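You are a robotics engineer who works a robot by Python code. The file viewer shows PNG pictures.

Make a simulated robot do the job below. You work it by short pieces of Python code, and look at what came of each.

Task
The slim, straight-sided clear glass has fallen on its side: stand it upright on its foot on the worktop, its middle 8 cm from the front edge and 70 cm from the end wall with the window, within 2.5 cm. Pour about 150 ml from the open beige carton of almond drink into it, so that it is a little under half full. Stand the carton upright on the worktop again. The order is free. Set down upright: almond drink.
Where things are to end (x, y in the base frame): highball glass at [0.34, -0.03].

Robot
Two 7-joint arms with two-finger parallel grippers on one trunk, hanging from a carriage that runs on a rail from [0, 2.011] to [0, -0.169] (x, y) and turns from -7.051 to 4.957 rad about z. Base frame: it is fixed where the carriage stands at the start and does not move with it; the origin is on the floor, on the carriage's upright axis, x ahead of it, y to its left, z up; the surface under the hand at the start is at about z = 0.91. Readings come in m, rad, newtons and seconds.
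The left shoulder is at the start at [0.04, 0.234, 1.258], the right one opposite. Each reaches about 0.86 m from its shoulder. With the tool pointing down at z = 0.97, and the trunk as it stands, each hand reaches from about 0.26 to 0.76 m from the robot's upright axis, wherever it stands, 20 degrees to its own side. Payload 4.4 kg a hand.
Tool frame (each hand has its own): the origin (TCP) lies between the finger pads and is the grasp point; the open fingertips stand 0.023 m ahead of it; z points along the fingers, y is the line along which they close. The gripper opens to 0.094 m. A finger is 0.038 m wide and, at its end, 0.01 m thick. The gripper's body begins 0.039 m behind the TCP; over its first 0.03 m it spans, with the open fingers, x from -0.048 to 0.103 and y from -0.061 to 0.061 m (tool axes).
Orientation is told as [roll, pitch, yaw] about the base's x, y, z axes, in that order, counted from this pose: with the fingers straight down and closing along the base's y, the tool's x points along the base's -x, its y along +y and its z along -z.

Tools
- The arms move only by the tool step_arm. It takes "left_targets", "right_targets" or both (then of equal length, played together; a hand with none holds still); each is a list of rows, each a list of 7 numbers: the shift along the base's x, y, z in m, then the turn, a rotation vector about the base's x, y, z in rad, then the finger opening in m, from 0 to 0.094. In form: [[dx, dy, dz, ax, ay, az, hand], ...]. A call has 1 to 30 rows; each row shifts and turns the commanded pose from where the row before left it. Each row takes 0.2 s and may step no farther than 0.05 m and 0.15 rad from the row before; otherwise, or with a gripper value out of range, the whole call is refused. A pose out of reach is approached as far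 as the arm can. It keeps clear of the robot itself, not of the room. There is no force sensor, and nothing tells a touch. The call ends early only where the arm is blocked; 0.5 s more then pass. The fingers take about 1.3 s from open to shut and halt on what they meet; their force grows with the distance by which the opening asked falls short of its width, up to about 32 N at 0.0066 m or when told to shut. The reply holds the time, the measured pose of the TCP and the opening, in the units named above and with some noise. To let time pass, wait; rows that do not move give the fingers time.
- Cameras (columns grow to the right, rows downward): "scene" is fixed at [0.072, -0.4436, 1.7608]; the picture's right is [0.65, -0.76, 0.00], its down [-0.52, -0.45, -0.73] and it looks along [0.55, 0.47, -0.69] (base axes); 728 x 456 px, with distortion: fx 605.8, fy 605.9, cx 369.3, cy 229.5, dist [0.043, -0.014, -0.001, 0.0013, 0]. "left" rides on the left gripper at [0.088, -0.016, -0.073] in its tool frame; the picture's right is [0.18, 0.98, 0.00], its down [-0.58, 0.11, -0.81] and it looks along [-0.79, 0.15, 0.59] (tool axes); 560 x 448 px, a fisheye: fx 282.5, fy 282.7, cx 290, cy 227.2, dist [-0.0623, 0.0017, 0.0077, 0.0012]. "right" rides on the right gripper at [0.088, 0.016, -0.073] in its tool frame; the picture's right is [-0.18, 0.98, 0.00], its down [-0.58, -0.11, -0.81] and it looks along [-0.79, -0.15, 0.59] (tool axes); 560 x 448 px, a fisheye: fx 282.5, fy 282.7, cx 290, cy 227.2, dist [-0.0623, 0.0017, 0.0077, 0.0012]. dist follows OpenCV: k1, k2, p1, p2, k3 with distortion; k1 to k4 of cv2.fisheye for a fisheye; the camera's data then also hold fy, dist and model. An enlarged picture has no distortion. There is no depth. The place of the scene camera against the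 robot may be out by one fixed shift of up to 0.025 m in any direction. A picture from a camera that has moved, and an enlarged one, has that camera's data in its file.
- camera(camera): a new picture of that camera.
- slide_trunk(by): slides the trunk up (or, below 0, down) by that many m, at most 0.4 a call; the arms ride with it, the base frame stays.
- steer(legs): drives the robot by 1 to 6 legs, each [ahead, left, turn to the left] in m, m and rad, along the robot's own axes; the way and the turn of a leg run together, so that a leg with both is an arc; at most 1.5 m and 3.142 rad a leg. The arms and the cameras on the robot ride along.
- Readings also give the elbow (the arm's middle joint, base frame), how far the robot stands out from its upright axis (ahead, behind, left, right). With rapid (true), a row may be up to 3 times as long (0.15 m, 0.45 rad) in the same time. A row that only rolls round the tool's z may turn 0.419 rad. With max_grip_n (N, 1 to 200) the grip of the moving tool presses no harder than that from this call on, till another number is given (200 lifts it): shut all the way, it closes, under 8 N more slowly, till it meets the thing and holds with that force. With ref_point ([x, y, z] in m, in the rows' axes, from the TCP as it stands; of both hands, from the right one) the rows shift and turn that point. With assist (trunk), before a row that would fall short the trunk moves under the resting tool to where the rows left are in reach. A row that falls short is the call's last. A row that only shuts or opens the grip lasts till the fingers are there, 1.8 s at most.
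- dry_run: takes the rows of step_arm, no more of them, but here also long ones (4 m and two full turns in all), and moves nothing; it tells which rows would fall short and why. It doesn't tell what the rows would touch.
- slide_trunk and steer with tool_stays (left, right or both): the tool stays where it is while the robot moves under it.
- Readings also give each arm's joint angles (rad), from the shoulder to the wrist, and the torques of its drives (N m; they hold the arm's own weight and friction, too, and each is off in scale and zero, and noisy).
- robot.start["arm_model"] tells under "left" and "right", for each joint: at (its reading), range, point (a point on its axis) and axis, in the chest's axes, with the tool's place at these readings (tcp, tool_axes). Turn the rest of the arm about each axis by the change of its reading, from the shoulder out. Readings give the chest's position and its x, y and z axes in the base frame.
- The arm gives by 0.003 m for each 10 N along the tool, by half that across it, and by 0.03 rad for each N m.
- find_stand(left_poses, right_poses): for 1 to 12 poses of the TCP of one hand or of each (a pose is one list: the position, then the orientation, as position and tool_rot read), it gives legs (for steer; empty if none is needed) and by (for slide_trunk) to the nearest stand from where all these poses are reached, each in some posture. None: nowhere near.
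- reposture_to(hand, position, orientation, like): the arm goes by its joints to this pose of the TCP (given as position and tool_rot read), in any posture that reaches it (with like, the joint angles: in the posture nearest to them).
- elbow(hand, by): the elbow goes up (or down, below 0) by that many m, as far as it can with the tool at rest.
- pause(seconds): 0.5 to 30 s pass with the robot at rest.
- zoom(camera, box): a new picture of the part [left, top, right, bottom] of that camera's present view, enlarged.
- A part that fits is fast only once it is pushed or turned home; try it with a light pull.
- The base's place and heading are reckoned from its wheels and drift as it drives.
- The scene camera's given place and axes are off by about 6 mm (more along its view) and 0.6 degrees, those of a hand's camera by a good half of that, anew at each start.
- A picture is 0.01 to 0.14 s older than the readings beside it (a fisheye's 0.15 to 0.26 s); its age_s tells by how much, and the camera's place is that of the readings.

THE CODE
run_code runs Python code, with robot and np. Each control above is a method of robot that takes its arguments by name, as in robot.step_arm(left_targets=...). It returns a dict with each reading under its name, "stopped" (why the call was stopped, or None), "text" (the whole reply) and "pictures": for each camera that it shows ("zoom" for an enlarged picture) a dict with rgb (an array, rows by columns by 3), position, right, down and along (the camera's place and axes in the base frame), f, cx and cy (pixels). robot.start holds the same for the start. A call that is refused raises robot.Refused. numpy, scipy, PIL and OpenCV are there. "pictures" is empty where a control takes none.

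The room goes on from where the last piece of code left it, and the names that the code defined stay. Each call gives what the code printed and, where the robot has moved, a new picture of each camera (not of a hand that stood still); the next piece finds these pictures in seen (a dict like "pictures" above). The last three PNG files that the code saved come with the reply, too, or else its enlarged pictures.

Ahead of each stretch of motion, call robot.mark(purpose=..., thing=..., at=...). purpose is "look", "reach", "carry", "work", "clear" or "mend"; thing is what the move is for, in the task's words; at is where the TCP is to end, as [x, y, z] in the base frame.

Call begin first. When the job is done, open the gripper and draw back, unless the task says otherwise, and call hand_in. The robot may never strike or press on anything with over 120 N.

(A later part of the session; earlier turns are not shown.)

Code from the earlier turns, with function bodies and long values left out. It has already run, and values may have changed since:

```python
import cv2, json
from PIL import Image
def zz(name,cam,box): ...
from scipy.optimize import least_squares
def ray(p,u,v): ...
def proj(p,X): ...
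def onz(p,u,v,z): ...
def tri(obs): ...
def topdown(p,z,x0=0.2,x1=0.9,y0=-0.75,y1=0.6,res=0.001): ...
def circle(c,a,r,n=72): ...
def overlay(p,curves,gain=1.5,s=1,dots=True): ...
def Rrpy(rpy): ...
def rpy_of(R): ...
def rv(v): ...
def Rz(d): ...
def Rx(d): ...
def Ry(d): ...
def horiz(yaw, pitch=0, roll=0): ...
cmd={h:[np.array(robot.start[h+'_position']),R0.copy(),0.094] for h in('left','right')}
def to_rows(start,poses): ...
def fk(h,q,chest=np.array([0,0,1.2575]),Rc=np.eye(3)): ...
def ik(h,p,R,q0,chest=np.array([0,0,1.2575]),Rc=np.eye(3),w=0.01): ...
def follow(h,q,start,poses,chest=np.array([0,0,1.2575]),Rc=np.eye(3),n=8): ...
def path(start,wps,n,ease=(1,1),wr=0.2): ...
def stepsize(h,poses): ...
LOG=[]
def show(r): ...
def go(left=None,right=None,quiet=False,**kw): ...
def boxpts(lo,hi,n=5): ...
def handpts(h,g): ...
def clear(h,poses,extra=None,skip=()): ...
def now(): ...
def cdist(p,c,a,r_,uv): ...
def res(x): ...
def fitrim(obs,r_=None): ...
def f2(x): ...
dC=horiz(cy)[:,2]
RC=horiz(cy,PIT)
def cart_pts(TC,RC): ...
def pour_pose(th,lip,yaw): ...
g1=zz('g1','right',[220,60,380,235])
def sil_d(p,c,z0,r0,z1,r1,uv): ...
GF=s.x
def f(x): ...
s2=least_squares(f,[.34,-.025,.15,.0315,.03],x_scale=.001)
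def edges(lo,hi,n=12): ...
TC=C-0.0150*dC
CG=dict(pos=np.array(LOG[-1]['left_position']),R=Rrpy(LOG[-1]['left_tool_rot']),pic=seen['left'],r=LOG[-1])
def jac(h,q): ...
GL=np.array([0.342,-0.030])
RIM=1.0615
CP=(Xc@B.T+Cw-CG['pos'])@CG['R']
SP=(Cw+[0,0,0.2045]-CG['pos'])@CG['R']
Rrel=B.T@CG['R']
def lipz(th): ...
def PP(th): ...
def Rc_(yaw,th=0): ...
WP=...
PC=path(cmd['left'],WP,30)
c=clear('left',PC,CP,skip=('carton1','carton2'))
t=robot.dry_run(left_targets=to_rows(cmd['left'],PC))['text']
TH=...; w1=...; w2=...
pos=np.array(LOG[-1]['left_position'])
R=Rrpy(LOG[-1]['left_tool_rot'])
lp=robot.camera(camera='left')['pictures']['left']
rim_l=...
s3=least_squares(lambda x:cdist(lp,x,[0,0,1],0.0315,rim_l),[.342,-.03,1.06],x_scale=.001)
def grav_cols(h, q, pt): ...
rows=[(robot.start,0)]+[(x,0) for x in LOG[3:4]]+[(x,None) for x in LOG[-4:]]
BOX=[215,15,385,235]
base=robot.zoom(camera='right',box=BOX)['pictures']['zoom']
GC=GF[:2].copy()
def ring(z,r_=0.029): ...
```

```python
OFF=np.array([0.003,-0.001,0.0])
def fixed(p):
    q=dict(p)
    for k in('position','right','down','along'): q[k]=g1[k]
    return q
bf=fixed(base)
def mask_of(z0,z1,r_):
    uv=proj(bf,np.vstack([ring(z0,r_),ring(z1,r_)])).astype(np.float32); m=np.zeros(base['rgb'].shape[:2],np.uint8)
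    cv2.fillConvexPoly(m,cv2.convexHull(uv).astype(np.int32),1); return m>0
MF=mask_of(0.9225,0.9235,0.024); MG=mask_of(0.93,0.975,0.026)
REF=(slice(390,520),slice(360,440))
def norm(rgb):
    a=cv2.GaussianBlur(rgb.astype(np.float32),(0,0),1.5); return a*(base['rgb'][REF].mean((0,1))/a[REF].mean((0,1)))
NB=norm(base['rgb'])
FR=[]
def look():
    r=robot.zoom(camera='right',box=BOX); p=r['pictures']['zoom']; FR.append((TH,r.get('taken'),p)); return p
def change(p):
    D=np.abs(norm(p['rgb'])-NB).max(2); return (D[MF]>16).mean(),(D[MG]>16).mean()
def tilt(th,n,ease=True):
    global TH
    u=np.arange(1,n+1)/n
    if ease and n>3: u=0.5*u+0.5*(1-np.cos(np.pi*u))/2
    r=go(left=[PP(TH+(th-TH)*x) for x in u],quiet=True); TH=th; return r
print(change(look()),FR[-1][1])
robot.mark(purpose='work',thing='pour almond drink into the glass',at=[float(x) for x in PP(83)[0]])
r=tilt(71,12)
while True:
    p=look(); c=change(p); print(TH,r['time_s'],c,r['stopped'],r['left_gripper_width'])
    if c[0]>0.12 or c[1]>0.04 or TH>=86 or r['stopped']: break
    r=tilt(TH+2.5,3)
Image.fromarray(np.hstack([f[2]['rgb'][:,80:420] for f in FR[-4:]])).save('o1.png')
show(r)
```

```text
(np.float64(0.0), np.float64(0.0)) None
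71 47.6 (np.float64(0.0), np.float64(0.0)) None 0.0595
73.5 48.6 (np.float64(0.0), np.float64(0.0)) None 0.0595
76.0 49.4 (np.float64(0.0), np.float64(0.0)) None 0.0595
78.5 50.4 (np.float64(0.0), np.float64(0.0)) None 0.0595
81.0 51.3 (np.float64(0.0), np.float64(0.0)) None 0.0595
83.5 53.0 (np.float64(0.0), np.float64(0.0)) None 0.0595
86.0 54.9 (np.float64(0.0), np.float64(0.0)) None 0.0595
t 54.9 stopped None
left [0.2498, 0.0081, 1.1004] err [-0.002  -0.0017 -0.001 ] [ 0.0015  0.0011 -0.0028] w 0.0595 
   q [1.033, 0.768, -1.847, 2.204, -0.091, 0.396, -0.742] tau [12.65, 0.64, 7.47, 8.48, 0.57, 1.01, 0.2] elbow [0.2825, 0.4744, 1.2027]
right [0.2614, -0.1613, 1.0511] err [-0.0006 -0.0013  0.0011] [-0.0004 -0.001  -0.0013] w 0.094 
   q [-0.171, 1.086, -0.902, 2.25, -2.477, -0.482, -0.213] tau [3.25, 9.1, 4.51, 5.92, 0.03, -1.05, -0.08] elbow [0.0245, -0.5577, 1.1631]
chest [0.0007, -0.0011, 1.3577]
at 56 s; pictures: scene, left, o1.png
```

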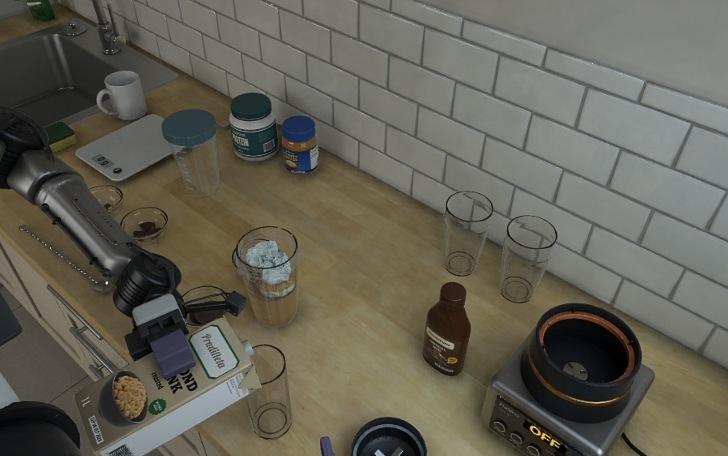

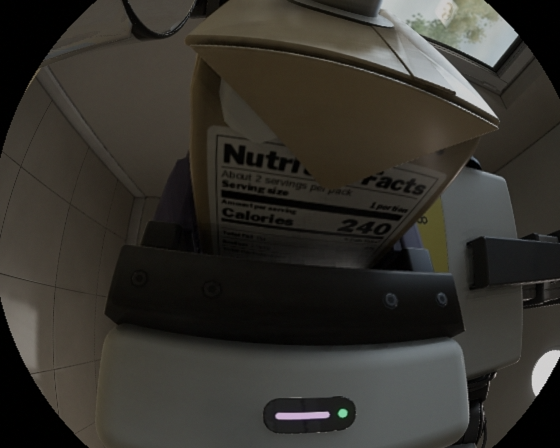

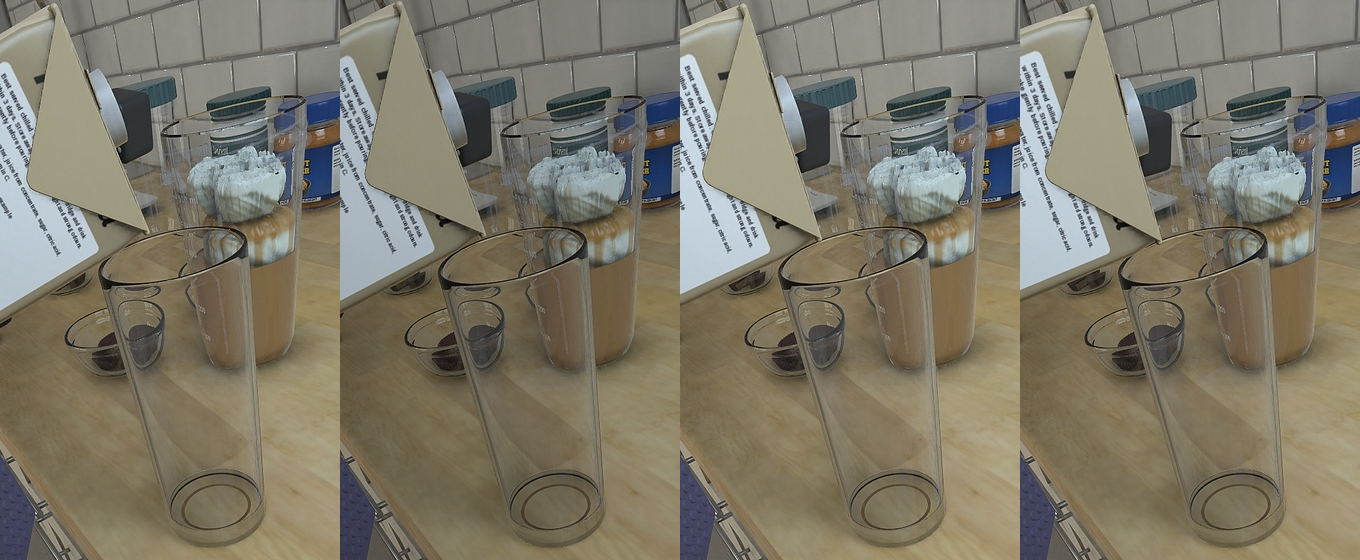

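```python
v1=zz('v1','left',[130,0,500,290]); Image.fromarray(overlay(v1,[],gain=1.8,s=1.6)).save('v1.png')
v2=zz('v2','right',[225,20,345,130]); Image.fromarray(overlay(v2,[],gain=1.3,s=1.6)).save('v2.png')
v3=zz('v3','scene',[190,310,320,445]); Image.fromarray(overlay(v3,[],gain=1.4,s=1.6)).save('v3.png')
```

```text
v1 {'position': array([0.3576, 0.0485, 1.0912]), 'right': array([ 0.1058, -0.0443,  0.9934]), 'down': array([-0.2918,  0.9537,  0.0735]), 'along': array([-0.9507, -0.2976,  0.0879]), 'f': 179.3, 'cx': 175.4, 'cy': 384.2, 'age_s': 0.191, 'rgb': (560, 560, 3)}
v2 {'position': array([ 0.2301, -0.2399,  1.128 ]), 'right': array([ 0.8369, -0.5162, -0.1821]), 'down': array([-0.4836, -0.5414, -0.6877]), 'along': array([ 0.2564,  0.6636, -0.7028]), 'f': 908.3, 'cx': 302.4, 'cy': 887.9, 'age_s': 0.175, 'rgb': (560, 560, 3)}
v3 {'position': array([ 0.072 , -0.4436,  1.7608]), 'right': array([ 0.65, -0.76,  0.  ]), 'down': array([-0.5219, -0.4464, -0.7269]), 'along': array([ 0.5524,  0.4724, -0.6868]), 'f': 2044.3, 'cx': 748.5, 'cy': -270.9, 'age_s': 0.108, 'rgb': (453, 728, 3)}
at 56 s; pictures: v1.png, v2.png, v3.png
```

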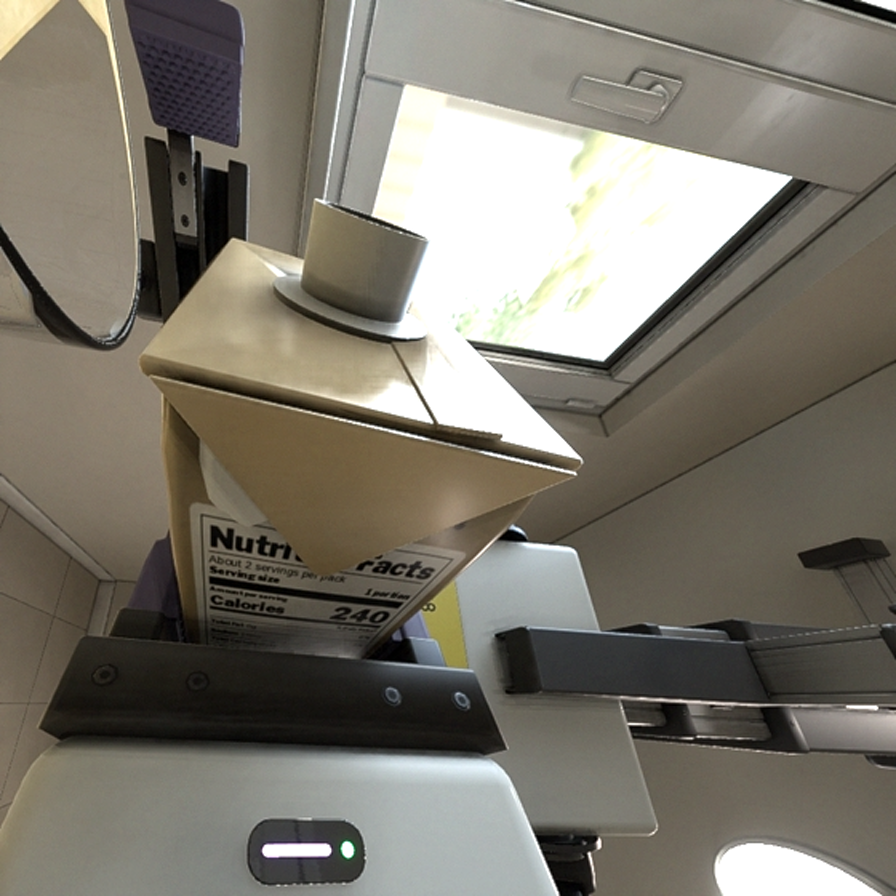

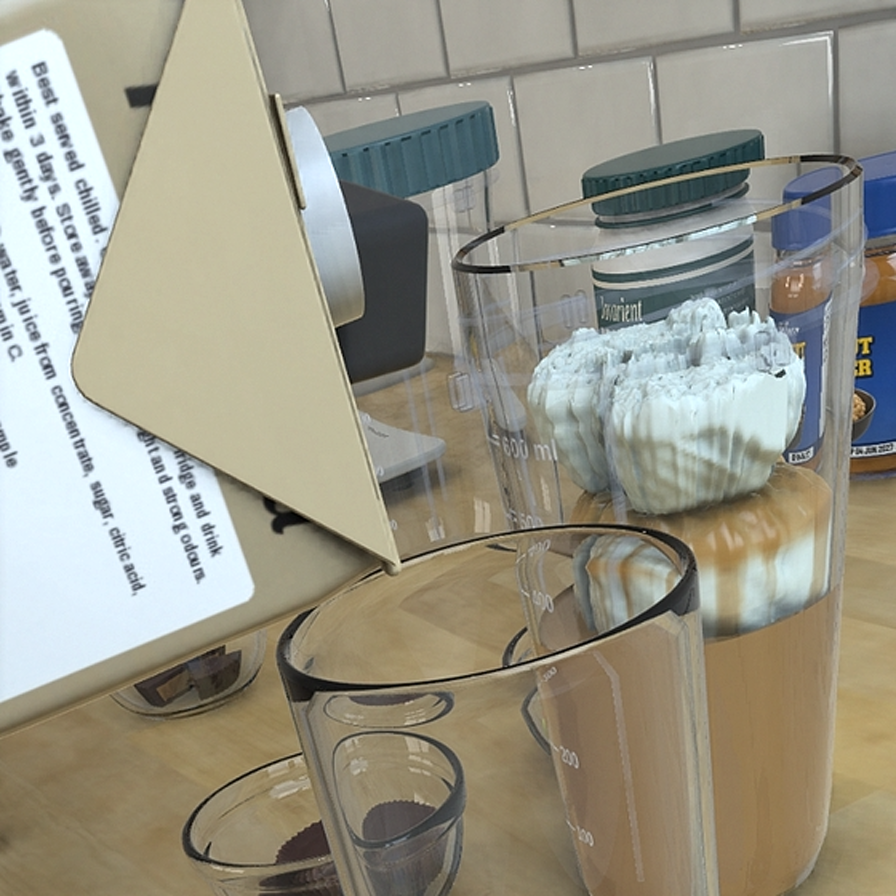

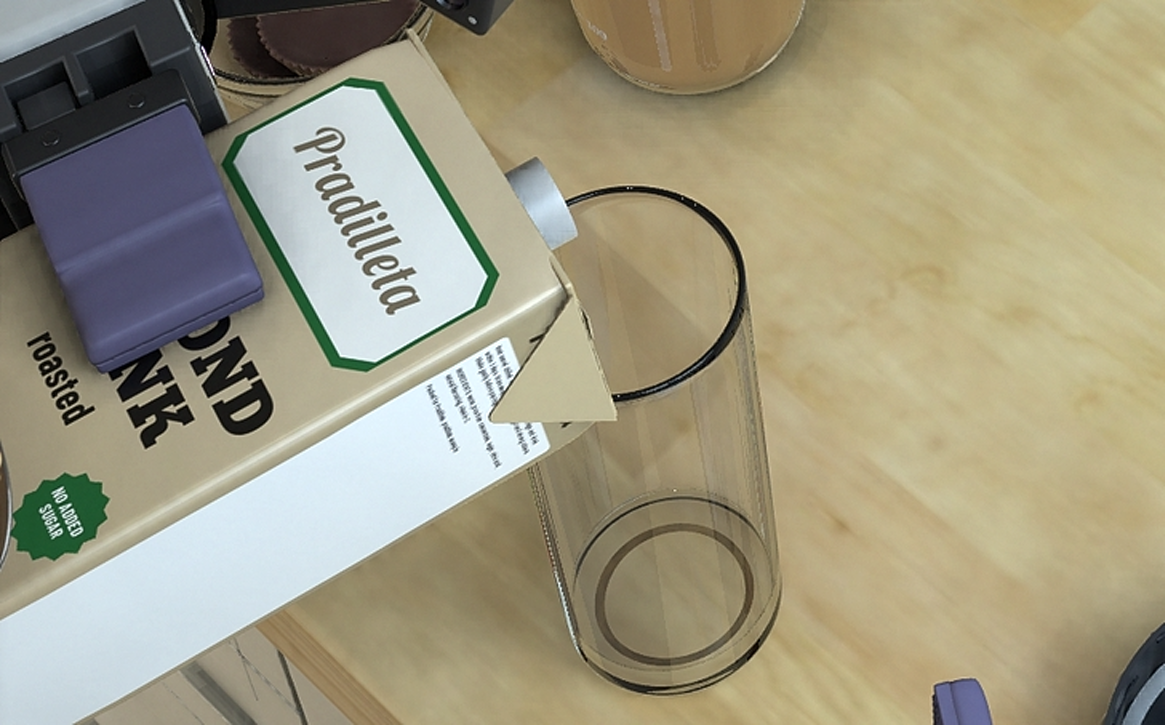

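```python
print(robot.dry_run(left_targets=to_rows(cmd['left'],[PP(t) for t in (90,95,100,105,110)]))['text'], clear('left',[PP(t) for t in (90,95,100,105,110)],CP,skip=('carton1','carton2')))
while True:
    r=tilt(TH+2.0,3)
    p=look(); c=change(p); print(TH,r['time_s'],c,r['stopped'],r['left_gripper_width'])
    if c[0]>0.08 or c[1]>0.03 or TH>=96 or r['stopped']: break
p=look()
Image.fromarray(np.hstack([f[2]['rgb'][:,80:420] for f in FR[-4:]])).save('o1.png')
show(r)
```

```text
every row is in reach {'cup': (0.055, 4), 'glass': (0.014, 1)}
88.0 56.6 (np.float64(0.020968694624926166), np.float64(0.0047789725209080045)) None 0.0595
90.0 58.3 (np.float64(0.7285883047844064), np.float64(0.2564715252887296)) None 0.0595
t 58.3 stopped None
left [0.2515, 0.0088, 1.1085] err [-0.0008 -0.0009  0.0017] [ 0.005  -0.0007 -0.002 ] w 0.0595 
   q [1.056, 0.768, -1.857, 2.217, -0.059, 0.389, -0.688] tau [12.5, 0.69, 6.67, 7.99, 0.44, 1.01, 0.15] elbow [0.2911, 0.4762, 1.2062]
right [0.2615, -0.1613, 1.0511] err [-0.0005 -0.0013  0.0011] [-0.0005 -0.0011 -0.0003] w 0.094 
   q [-0.171, 1.086, -0.902, 2.25, -2.477, -0.482, -0.213] tau [3.58, 9.34, 3.97, 5.19, -0.07, -1.04, -0.13] elbow [0.0245, -0.5577, 1.1631]
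chest [0.0008, -0.0011, 1.3577]
at 60 s; pictures: scene, left, o1.png
```

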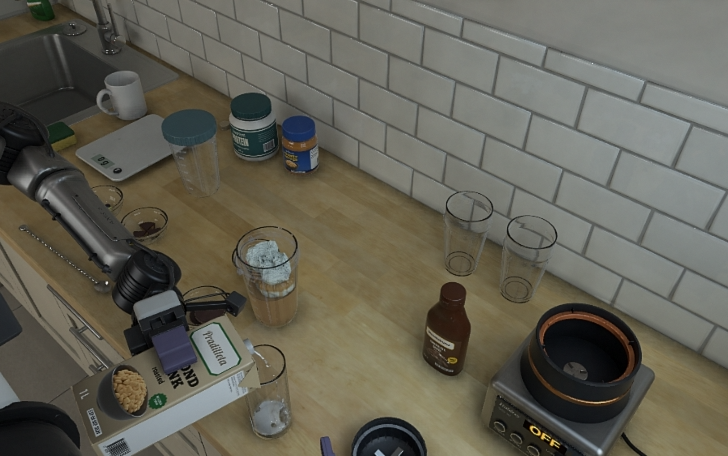

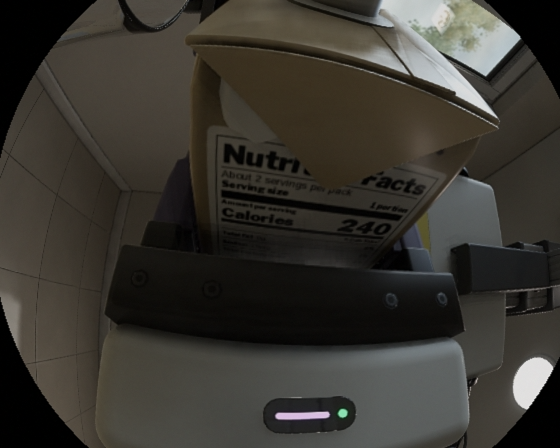

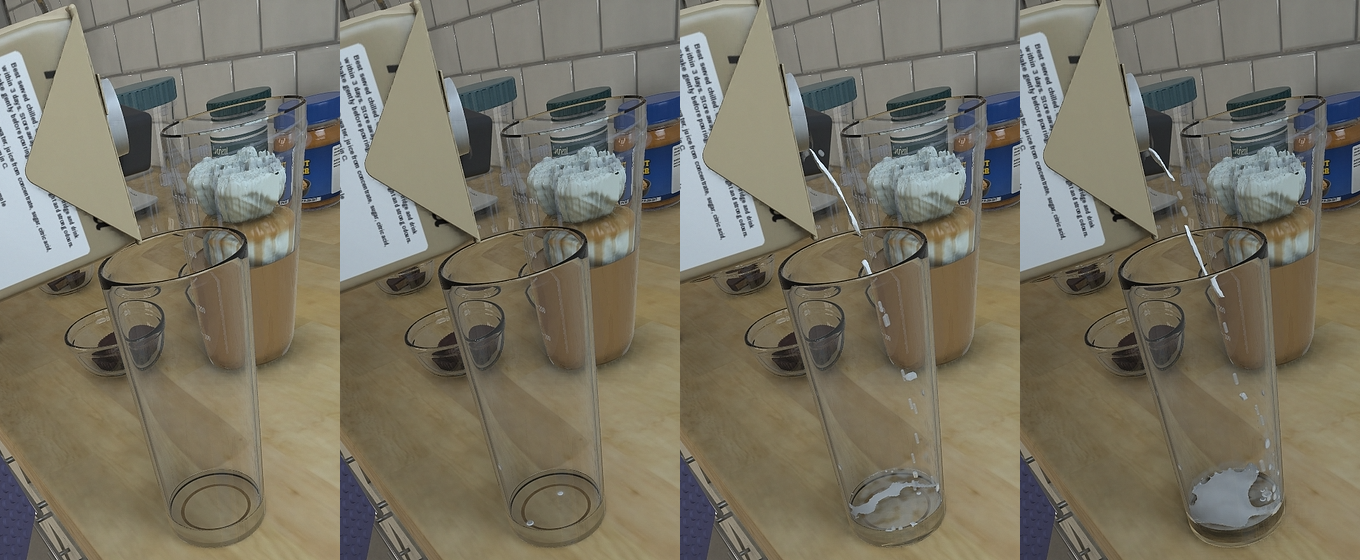

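```python
vd=GC-g1['position'][:2]; vd/=np.linalg.norm(vd); vr=np.array([vd[1],-vd[0]])
ZS=np.arange(0.9225,1.005,0.0005); LAT=[-0.020,-0.016,-0.012,-0.008,-0.004,0.0]
UV=[proj(bf,np.c_[np.tile(GC+l*vr+np.sqrt(0.0285**2-l*l)*vd,(len(ZS),1)),ZS]).astype(np.float32) for l in LAT]
def vol(z): return (z-0.9227)*np.pi*0.029**2*1e6
def gauge(p):
    a=cv2.GaussianBlur(p['rgb'].astype(np.float32),(0,0),1.0); a=a*(base['rgb'][REF].mean((0,1))/a[REF].mean((0,1)))
    br=a[...,2]/(a[...,0]+1); zs=[]
    for uv in UV:
        v=cv2.remap(br,uv[:,0][None],uv[:,1][None],cv2.INTER_LINEAR)[0]>0.9
        sc_=np.r_[0,np.cumsum(np.where(v,1,-1))]; zs.append(0.9225+0.0005*np.argmax(sc_))
    return float(np.median(zs)),np.array(zs)
import time
OFF=np.array([0.001,-0.0005,0.0])
r=tilt(92.5,3)
for i in range(22):
    p=look(); z,zs=gauge(p); V=vol(z); print(i,TH,r['time_s'],round(z,4),round(V),zs)
    if V>=65: break
    want=min(92.5+max(V,0)/28,96)
    if want-TH>=0.7: r=tilt(want,2)
Image.fromarray(np.hstack([f[2]['rgb'][:,80:420] for f in (FR[-7],FR[-5],FR[-3])]+[overlay(fixed(p),[ring(z)],gain=1)[:,80:420]])).save('o1.png')
```

```text
0 92.5 64.3 0.934 30 [0.937  0.9335 0.9335 0.934  0.9345 0.934 ]
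1 93.56626776660214 66.0 0.9395 44 [0.94   0.939  0.9395 0.939  0.9395 0.9405]
2 93.56626776660214 66.0 0.9432 54 [0.944  0.9435 0.9435 0.943  0.943  0.943 ]
3 94.43909757554637 68.1 0.951 75 [0.952  0.9515 0.951  0.9505 0.951  0.951 ]
at 69 s; pictures: scene, left, o1.png
```

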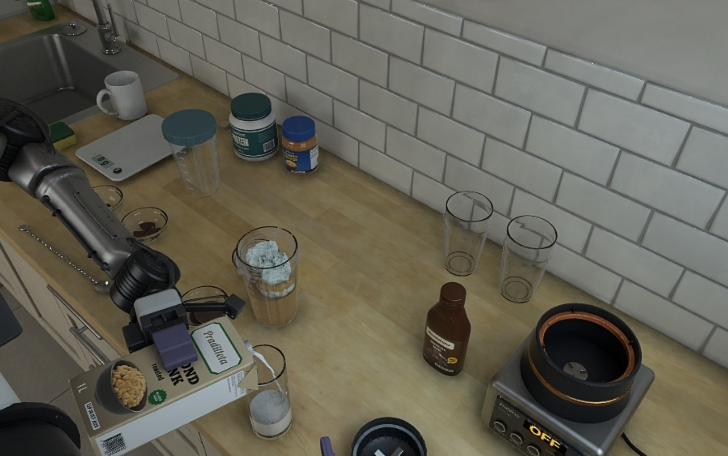

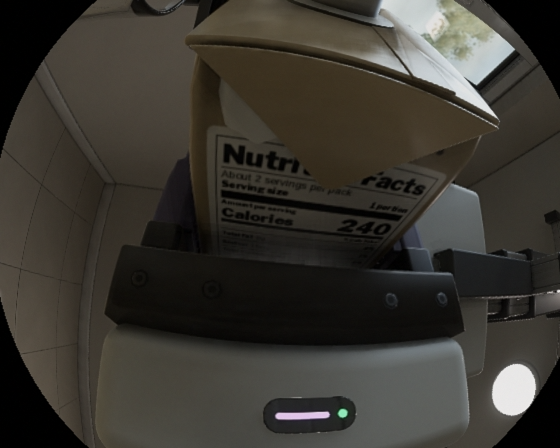

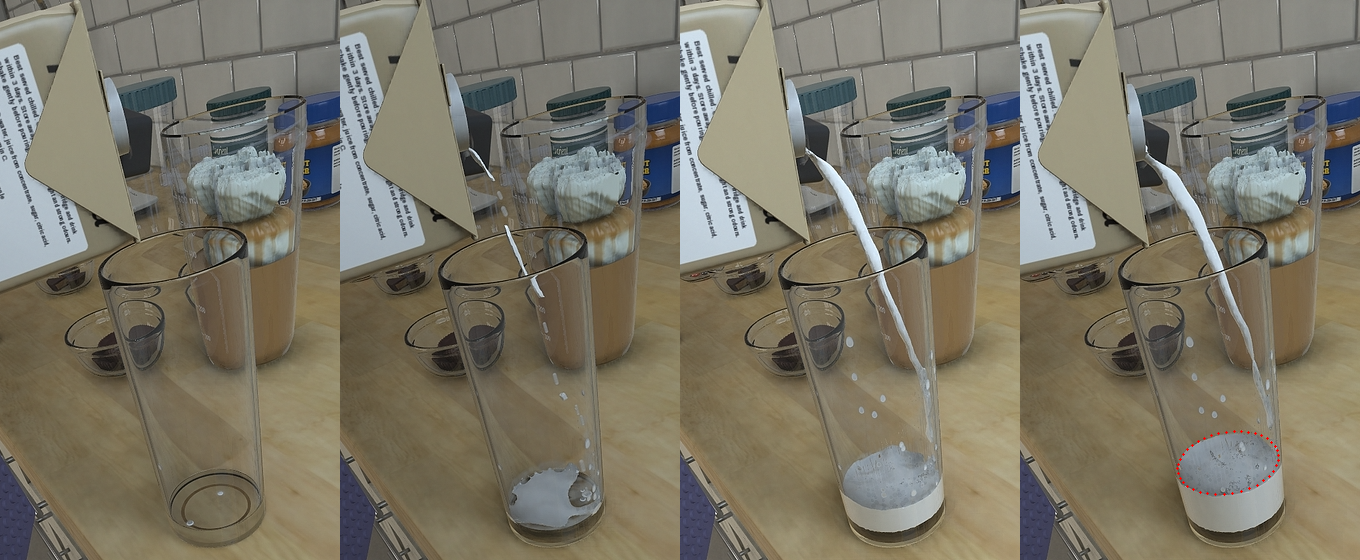

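```python
H=[]
for i in range(25):
    p=look(); z,zs=gauge(p); V=vol(z); H.append(V); print(i,TH,round(z,4),round(V),zs)
    dV=(H[-1]-H[-2]) if len(H)>1 else 8
    dV=float(np.clip(dV,3,10))
    if V+1.7*dV>=151: break
    if i==0 and V<118:
        r=tilt(TH+0.9,2); H=[]
    elif i>3 and len(H)>2 and H[-1]-H[-3]<5 and V<138 and TH<97:
        r=tilt(TH+0.9,2); H=[]
T0=TH
r=go(left=[PP(T0-d_) for d_ in (3,8,13,18,22,25,27,28)],quiet=True); TH=T0-28
show(r)
p=look(); z,zs=gauge(p); print('after',z,vol(z),zs)
Image.fromarray(np.hstack([f[2]['rgb'][:,80:420] for f in (FR[-4],FR[-3],FR[-2])]+[overlay(fixed(p),[ring(z)],gain=1)[:,80:420]])).save('o1.png')
```

```text
0 94.43909757554637 0.9688 122 [0.9685 0.969  0.969  0.969  0.9685 0.968 ]
1 94.43909757554637 0.9705 126 [0.969  0.9695 0.9705 0.9715 0.9715 0.9705]
2 94.43909757554637 0.971 128 [0.972  0.971  0.9715 0.971  0.971  0.9705]
3 94.43909757554637 0.9728 132 [0.9725 0.9725 0.973  0.9735 0.9735 0.9725]
4 94.43909757554637 0.9735 134 [0.9735 0.9735 0.9735 0.973  0.9735 0.9735]
5 94.43909757554637 0.9743 136 [0.974  0.974  0.974  0.9745 0.9755 0.975 ]
6 95.33909757554638 0.9772 144 [0.9775 0.9775 0.977  0.9765 0.977  0.9775]
t 80.1 stopped None
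left [0.2527, 0.0088, 1.0807] err [-0.0004 -0.0006 -0.0013] [ 0.0047 -0.0055 -0.0005] w 0.0596 
   q [0.969, 0.766, -1.805, 2.168, -0.222, 0.401, -0.974] tau [11.22, 0.53, 6.61, 7.48, 0.41, 0.72, 0.16] elbow [0.2752, 0.4701, 1.1865]
right [0.2614, -0.1613, 1.0511] err [-0.0006 -0.0013  0.0011] [ 0.0006 -0.0012 -0.0033] w 0.094 
   q [-0.173, 1.087, -0.901, 2.253, -2.473, -0.48, -0.213] tau [3.3, 8.84, 4.57, 5.7, -0.1, -1.01, -0.23] elbow [0.0235, -0.5538, 1.1622]
chest [0.0001, 0.0, 1.357]
after 0.979 148.74907143996566 [0.979 0.979 0.979 0.979 0.979 0.979]
at 80 s; pictures: scene, left, o1.png
```

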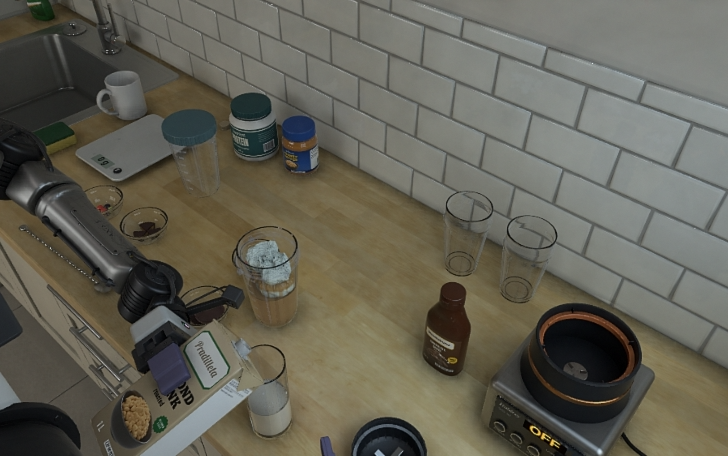

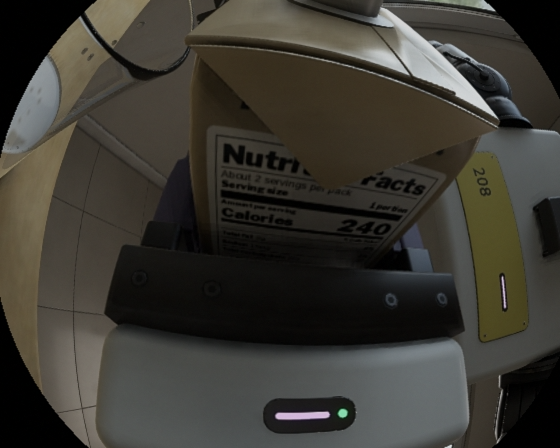

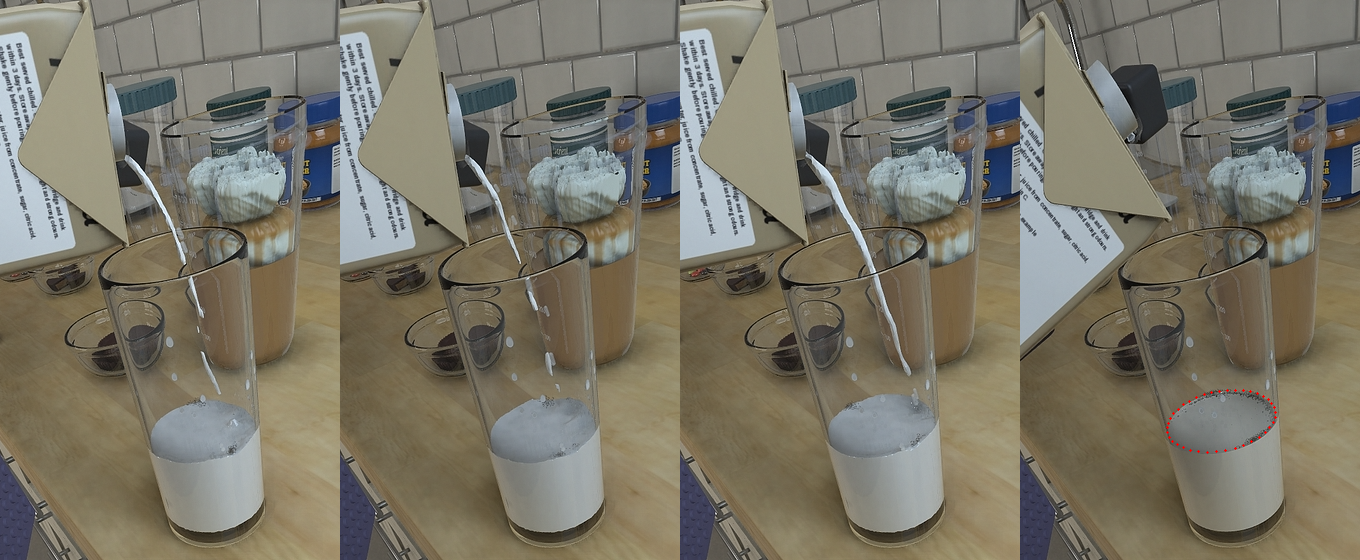

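```python
g3=zz('g3','right',[220,60,380,235]); g3f=fixed(g3)
Image.fromarray(overlay(g3,[],gain=1.25,s=2)).save('g3.png')
v3=zz('v3','scene',[190,310,330,456]); Image.fromarray(overlay(v3,[],gain=1.4,s=1.6)).save('v3.png')
```

```text
g3 {'position': array([ 0.2302, -0.2399,  1.128 ]), 'right': array([ 0.8369, -0.5162, -0.182 ]), 'down': array([-0.4836, -0.5414, -0.6878]), 'along': array([ 0.2564,  0.6636, -0.7028]), 'f': 738.9, 'cx': 245.1, 'cy': 538.6, 'age_s': 0.172, 'rgb': (560, 560, 3)}
v3 {'position': array([ 0.072 , -0.4436,  1.7608]), 'right': array([ 0.65, -0.76,  0.  ]), 'down': array([-0.5219, -0.4464, -0.7269]), 'along': array([ 0.5524,  0.4724, -0.6868]), 'f': 1892.0, 'cx': 704.4, 'cy': -250.8, 'age_s': 0.072, 'rgb': (453, 728, 3)}
at 80 s; pictures: g3.png, v3.png
```

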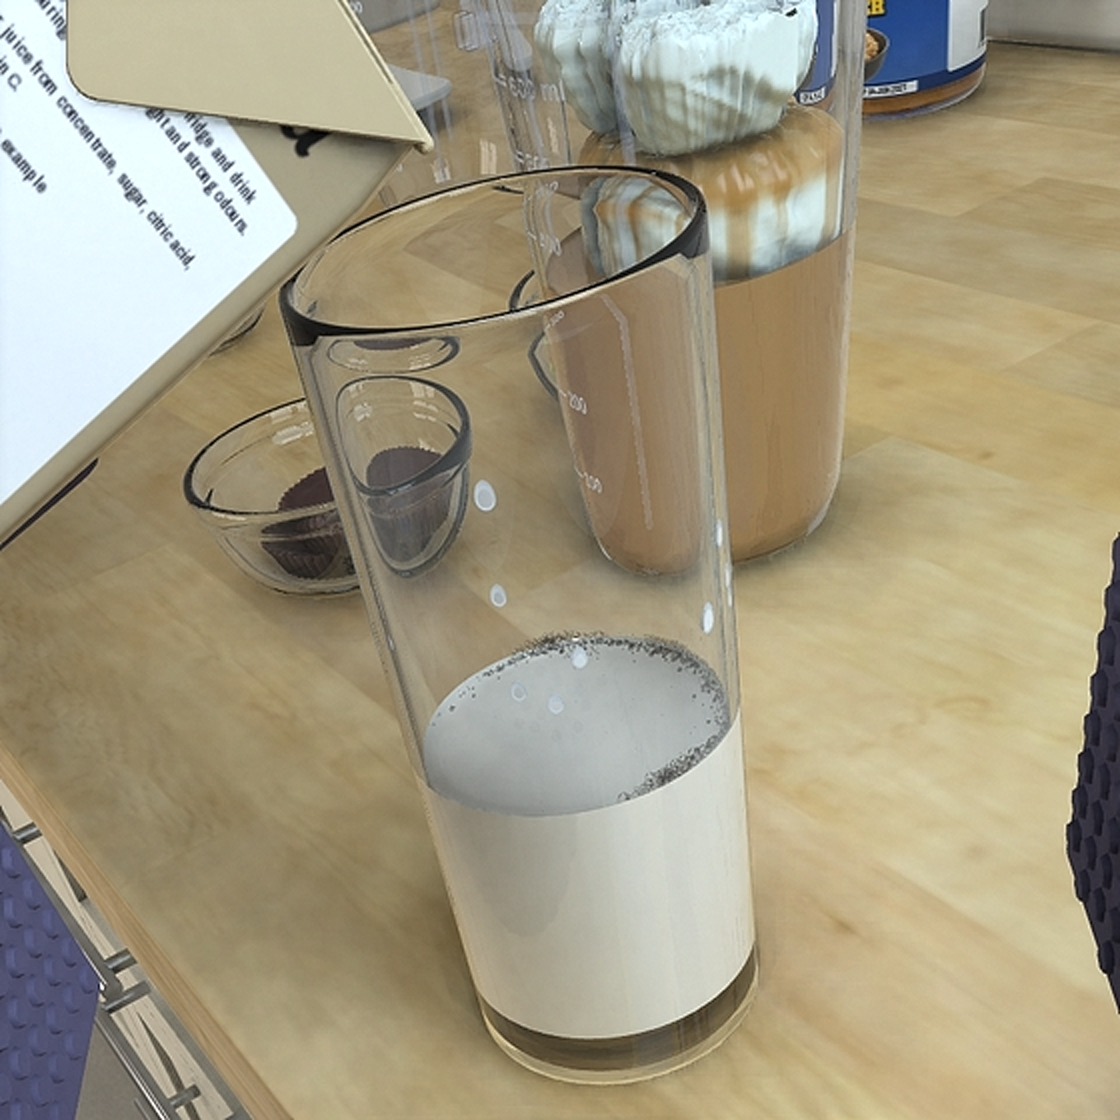

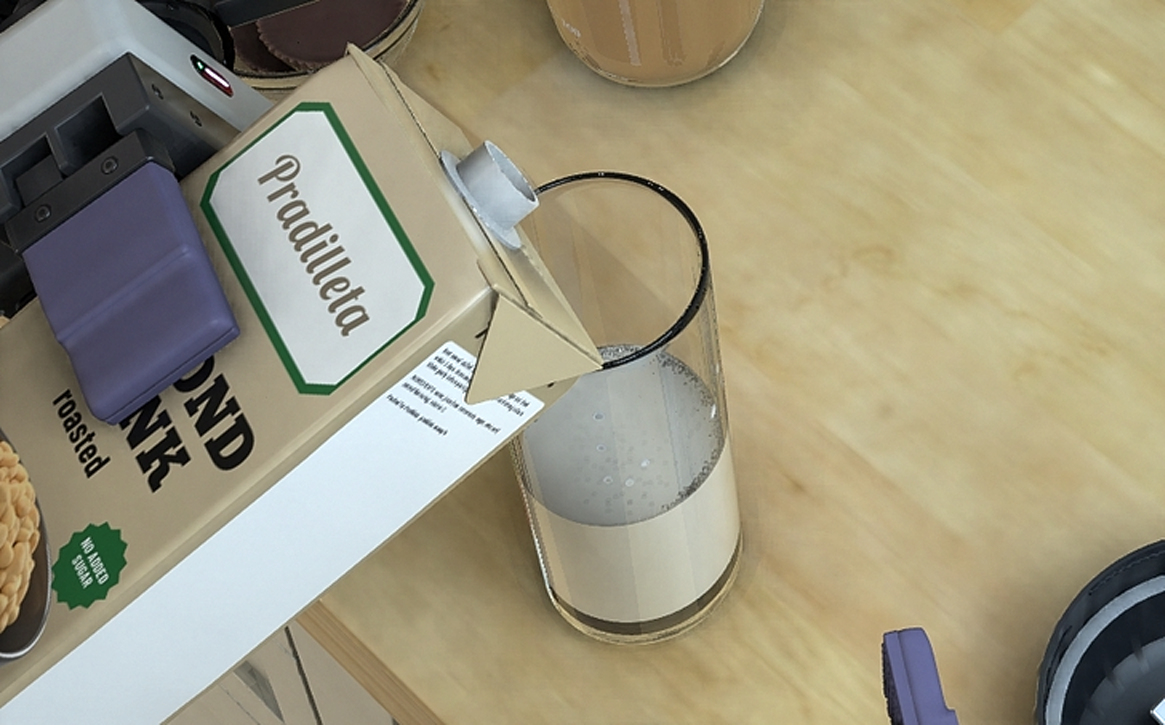

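```python
top=np.array([(440,796),(480,811),(530,817),(580,812),(640,796),(690,769),(720,743)])/2
far=np.array([(435,715),(470,682),(520,655),(600,638),(680,652),(715,685)])/2
bot=np.array([(500,1010),(540,1028),(590,1036),(650,1029),(700,1009),(735,980)])/2
o={}
for k,uv in(('top',top),('far',far),('bot',bot)):
    s=least_squares(lambda x:cdist(g3f,[GC[0],GC[1],x[0]],[0,0,1],0.029,uv),[0.98 if k!='bot' else 0.923],x_scale=.001); o[k]=s.x[0]; print(k,s.x,s.fun.mean())
hcol=(o['top']+o['far'])/2-o['bot']
print('column',hcol,[round(hcol*np.pi*r_**2*1e6) for r_ in(0.0285,0.029,0.0295)],'fraction',hcol/(RIM-o['bot']))
WB=[PP(48),([0.30,-0.003,1.205],Rc_(-103,16),0.0),([0.42,0.03,1.236],Rc_(-88),0.0),([0.59,0.09,1.23],Rc_(-64),0.0),([0.688,0.133,1.15],Rc_(-51),0.0),(TC+[0,0,0.02],RC,0.0)]
PB=path(cmd['left'],WB,30)
print(stepsize('left',PB),clear('left',PB,CP,skip=('carton1','carton2')))
print(robot.dry_run(left_targets=to_rows(cmd['left'],PB))['text'])
```

```text
top [0.9773] 1.1315185610870897
far [0.9771] 1.140627477212882
bot [0.9229] 1.056833411311279
column 0.054278326070832605 [139, 143, 148] fraction 0.39166631600667845
(np.float64(0.0392), np.float64(0.116)) {'cup': (0.029, 18), 'bowl': (0.074, 4), 'candy': (0.057, 29), 'glass': (0.013, 0), 'top': (0.023, 29)}
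every row is in reach
at 80 s; pictures: scene
```

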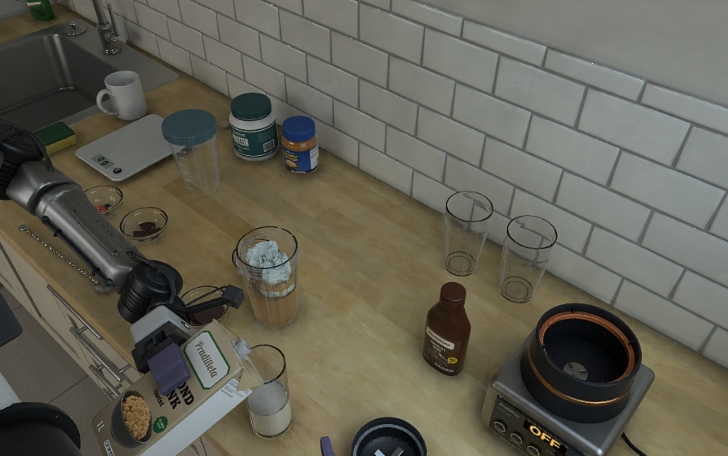

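```python
robot.mark(purpose='carry',thing='almond drink carton',at=[float(x) for x in TC])
WB[-1]=(TC+[0,0,0.014],RC,0.0)
PB=path(cmd['left'],WB,30)
c=clear('left',PB,CP,skip=('carton1','carton2')); print(stepsize('left',PB),c)
r=go(left=PB)
if not r['stopped']:
    r=go(left=path(cmd['left'],[(TC+[0,0,-0.0025],RC,0.0)],6))
    p2=robot.camera(camera='left')['pictures']['left']
    Image.fromarray(cv2.resize(np.hstack([CG['pic']['rgb'][:300,150:520],p2['rgb'][:300,150:520]]),None,fx=2,fy=2,interpolation=cv2.INTER_CUBIC)).save('o1.png')
```

```text
(np.float64(0.0396), np.float64(0.117)) {'cup': (0.03, 18), 'bowl': (0.074, 4), 'candy': (0.051, 29), 'glass': (0.013, 0), 'top': (0.017, 29)}
t 86.7 stopped None
left [0.6919, 0.1351, 1.0403] err [-0.0005 -0.0022 -0.0017] [0.0028 0.0028 0.0058] w 0.0596 
   q [0.761, 0.468, -0.93, 1.112, -0.552, 0.412, -1.778] tau [20.57, 2.2, 7.16, 7.92, 0.43, 0.19, 0.07] elbow [0.292, 0.383, 1.1205]
right [0.2613, -0.1614, 1.0511] err [-0.0007 -0.0014  0.0011] [-0.0002 -0.0006 -0.0033] w 0.094 
   q [-0.171, 1.086, -0.904, 2.248, -2.477, -0.483, -0.211] tau [3.46, 9.67, 4.28, 6.02, -0.03, -0.96, -0.11] elbow [0.028, -0.5539, 1.1624]
chest [0.0004, -0.0006, 1.3591]
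t 87.9 stopped None
left [0.6909, 0.1381, 1.0262] err [-0.0015  0.0008  0.0007] [0.0017 0.0041 0.0049] w 0.0596 
   q [0.744, 0.445, -0.904, 1.066, -0.55, 0.449, -1.813] tau [19.22, 1.35, 6.76, 7.03, 0.38, 0.16, -0.1] elbow [0.2895, 0.3746, 1.1166]
right [0.2612, -0.1613, 1.0511] err [-0.0008 -0.0013  0.0011] [-0.002   0.0002 -0.0003] w 0.094 
   q [-0.171, 1.086, -0.904, 2.248, -2.477, -0.483, -0.211] tau [3.29, 9.15, 4.14, 5.69, 0.03, -0.98, -0.12] elbow [0.028, -0.5539, 1.1624]
chest [0.0004, -0.0005, 1.3591]
at 88 s; pictures: scene, left, o1.png
```

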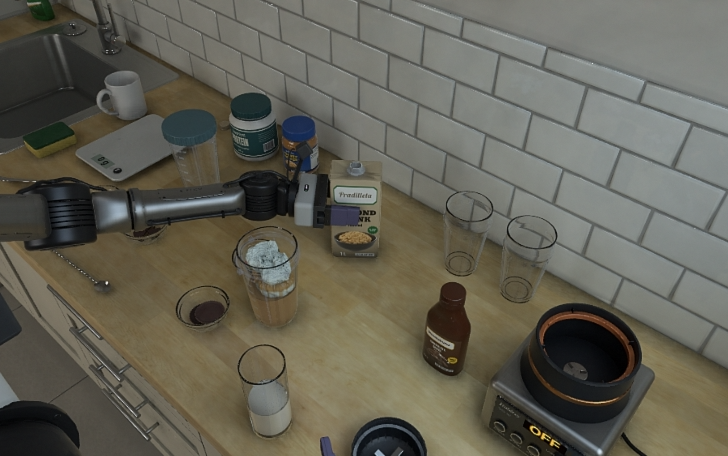

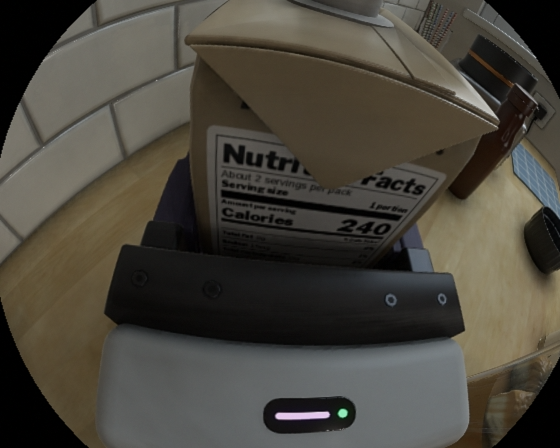

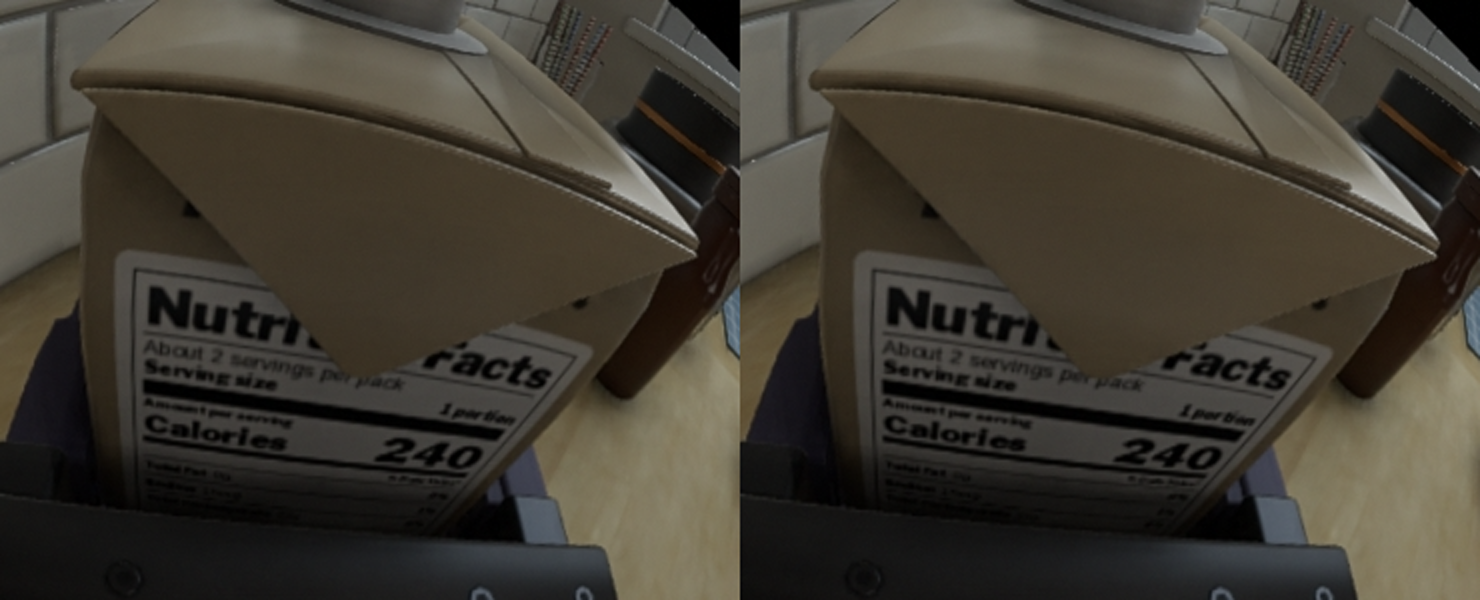

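```python
END=TC-0.125*dC+[0,0,0.09]
robot.mark(purpose='clear',thing='almond drink carton',at=[float(x) for x in END])
p=TC+[0,0,-0.0037]
P=[(p,RC,0.0),(p.copy(),RC,0.094)]
P+=path(P[-1],[(TC-0.07*dC+[0,0,0.015],RC,0.094),(END,RC,0.094)],10)
print(stepsize('left',P),clear('left',P,skip=('carton1','carton2')))
r=go(left=P)
f1=zz('f1','scene',[170,130,560,456]); Image.fromarray(overlay(f1,[],gain=1.4,s=1.8)).save('f1.png')
g4=zz('g4','right',[190,20,440,260]); Image.fromarray(overlay(g4,[],gain=1.2,s=1.8)).save('g4.png')
p=look(); z,zs=gauge(p); print(z,vol(z))
```

```text
(np.float64(0.0221), np.float64(0.0)) {'cup': (0.062, 6), 'candy': (0.034, 2), 'top': (0.077, 0)}
t 91.3 stopped None
left [0.6091, 0.235, 1.1187] err [-0.0031  0.0018  0.0007] [ 0.0071 -0.001   0.0026] w 0.0936 
   q [0.7, 0.887, -0.942, 1.602, -0.489, 0.304, -1.623] tau [14.4, 6.77, 8.34, 4.95, 0.07, 0.06, 0.02] elbow [0.2204, 0.5089, 1.1726]
right [0.2616, -0.1613, 1.0511] err [-0.0004 -0.0013  0.0011] [-0.0003 -0.0007 -0.0043] w 0.094 
   q [-0.171, 1.087, -0.902, 2.251, -2.475, -0.482, -0.213] tau [2.72, 8.58, 4.4, 5.56, -0.06, -0.88, -0.2] elbow [0.0241, -0.5547, 1.1616]
chest [0.0004, 0.0011, 1.3582]
f1 {'position': array([ 0.072 , -0.4436,  1.7608]), 'right': array([ 0.65, -0.76,  0.  ]), 'down': array([-0.5219, -0.4464, -0.7269]), 'along': array([ 0.5524,  0.4724, -0.6868]), 'f': 845.8, 'cx': 370.1, 'cy': 138.6, 'age_s': 0.106, 'rgb': (453, 728, 3)}
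g4 {'position': array([ 0.2303, -0.24  ,  1.1281]), 'right': array([ 0.8369, -0.5162, -0.1819]), 'down': array([-0.4835, -0.5414, -0.6878]), 'along': array([ 0.2565,  0.6636, -0.7027]), 'f': 425.4, 'cx': 209.8, 'cy': 493.2, 'age_s': 0.173, 'rgb': (560, 560, 3)}
0.979 148.74907143996566
at 91 s; pictures: scene, left, f1.png, g4.png
```

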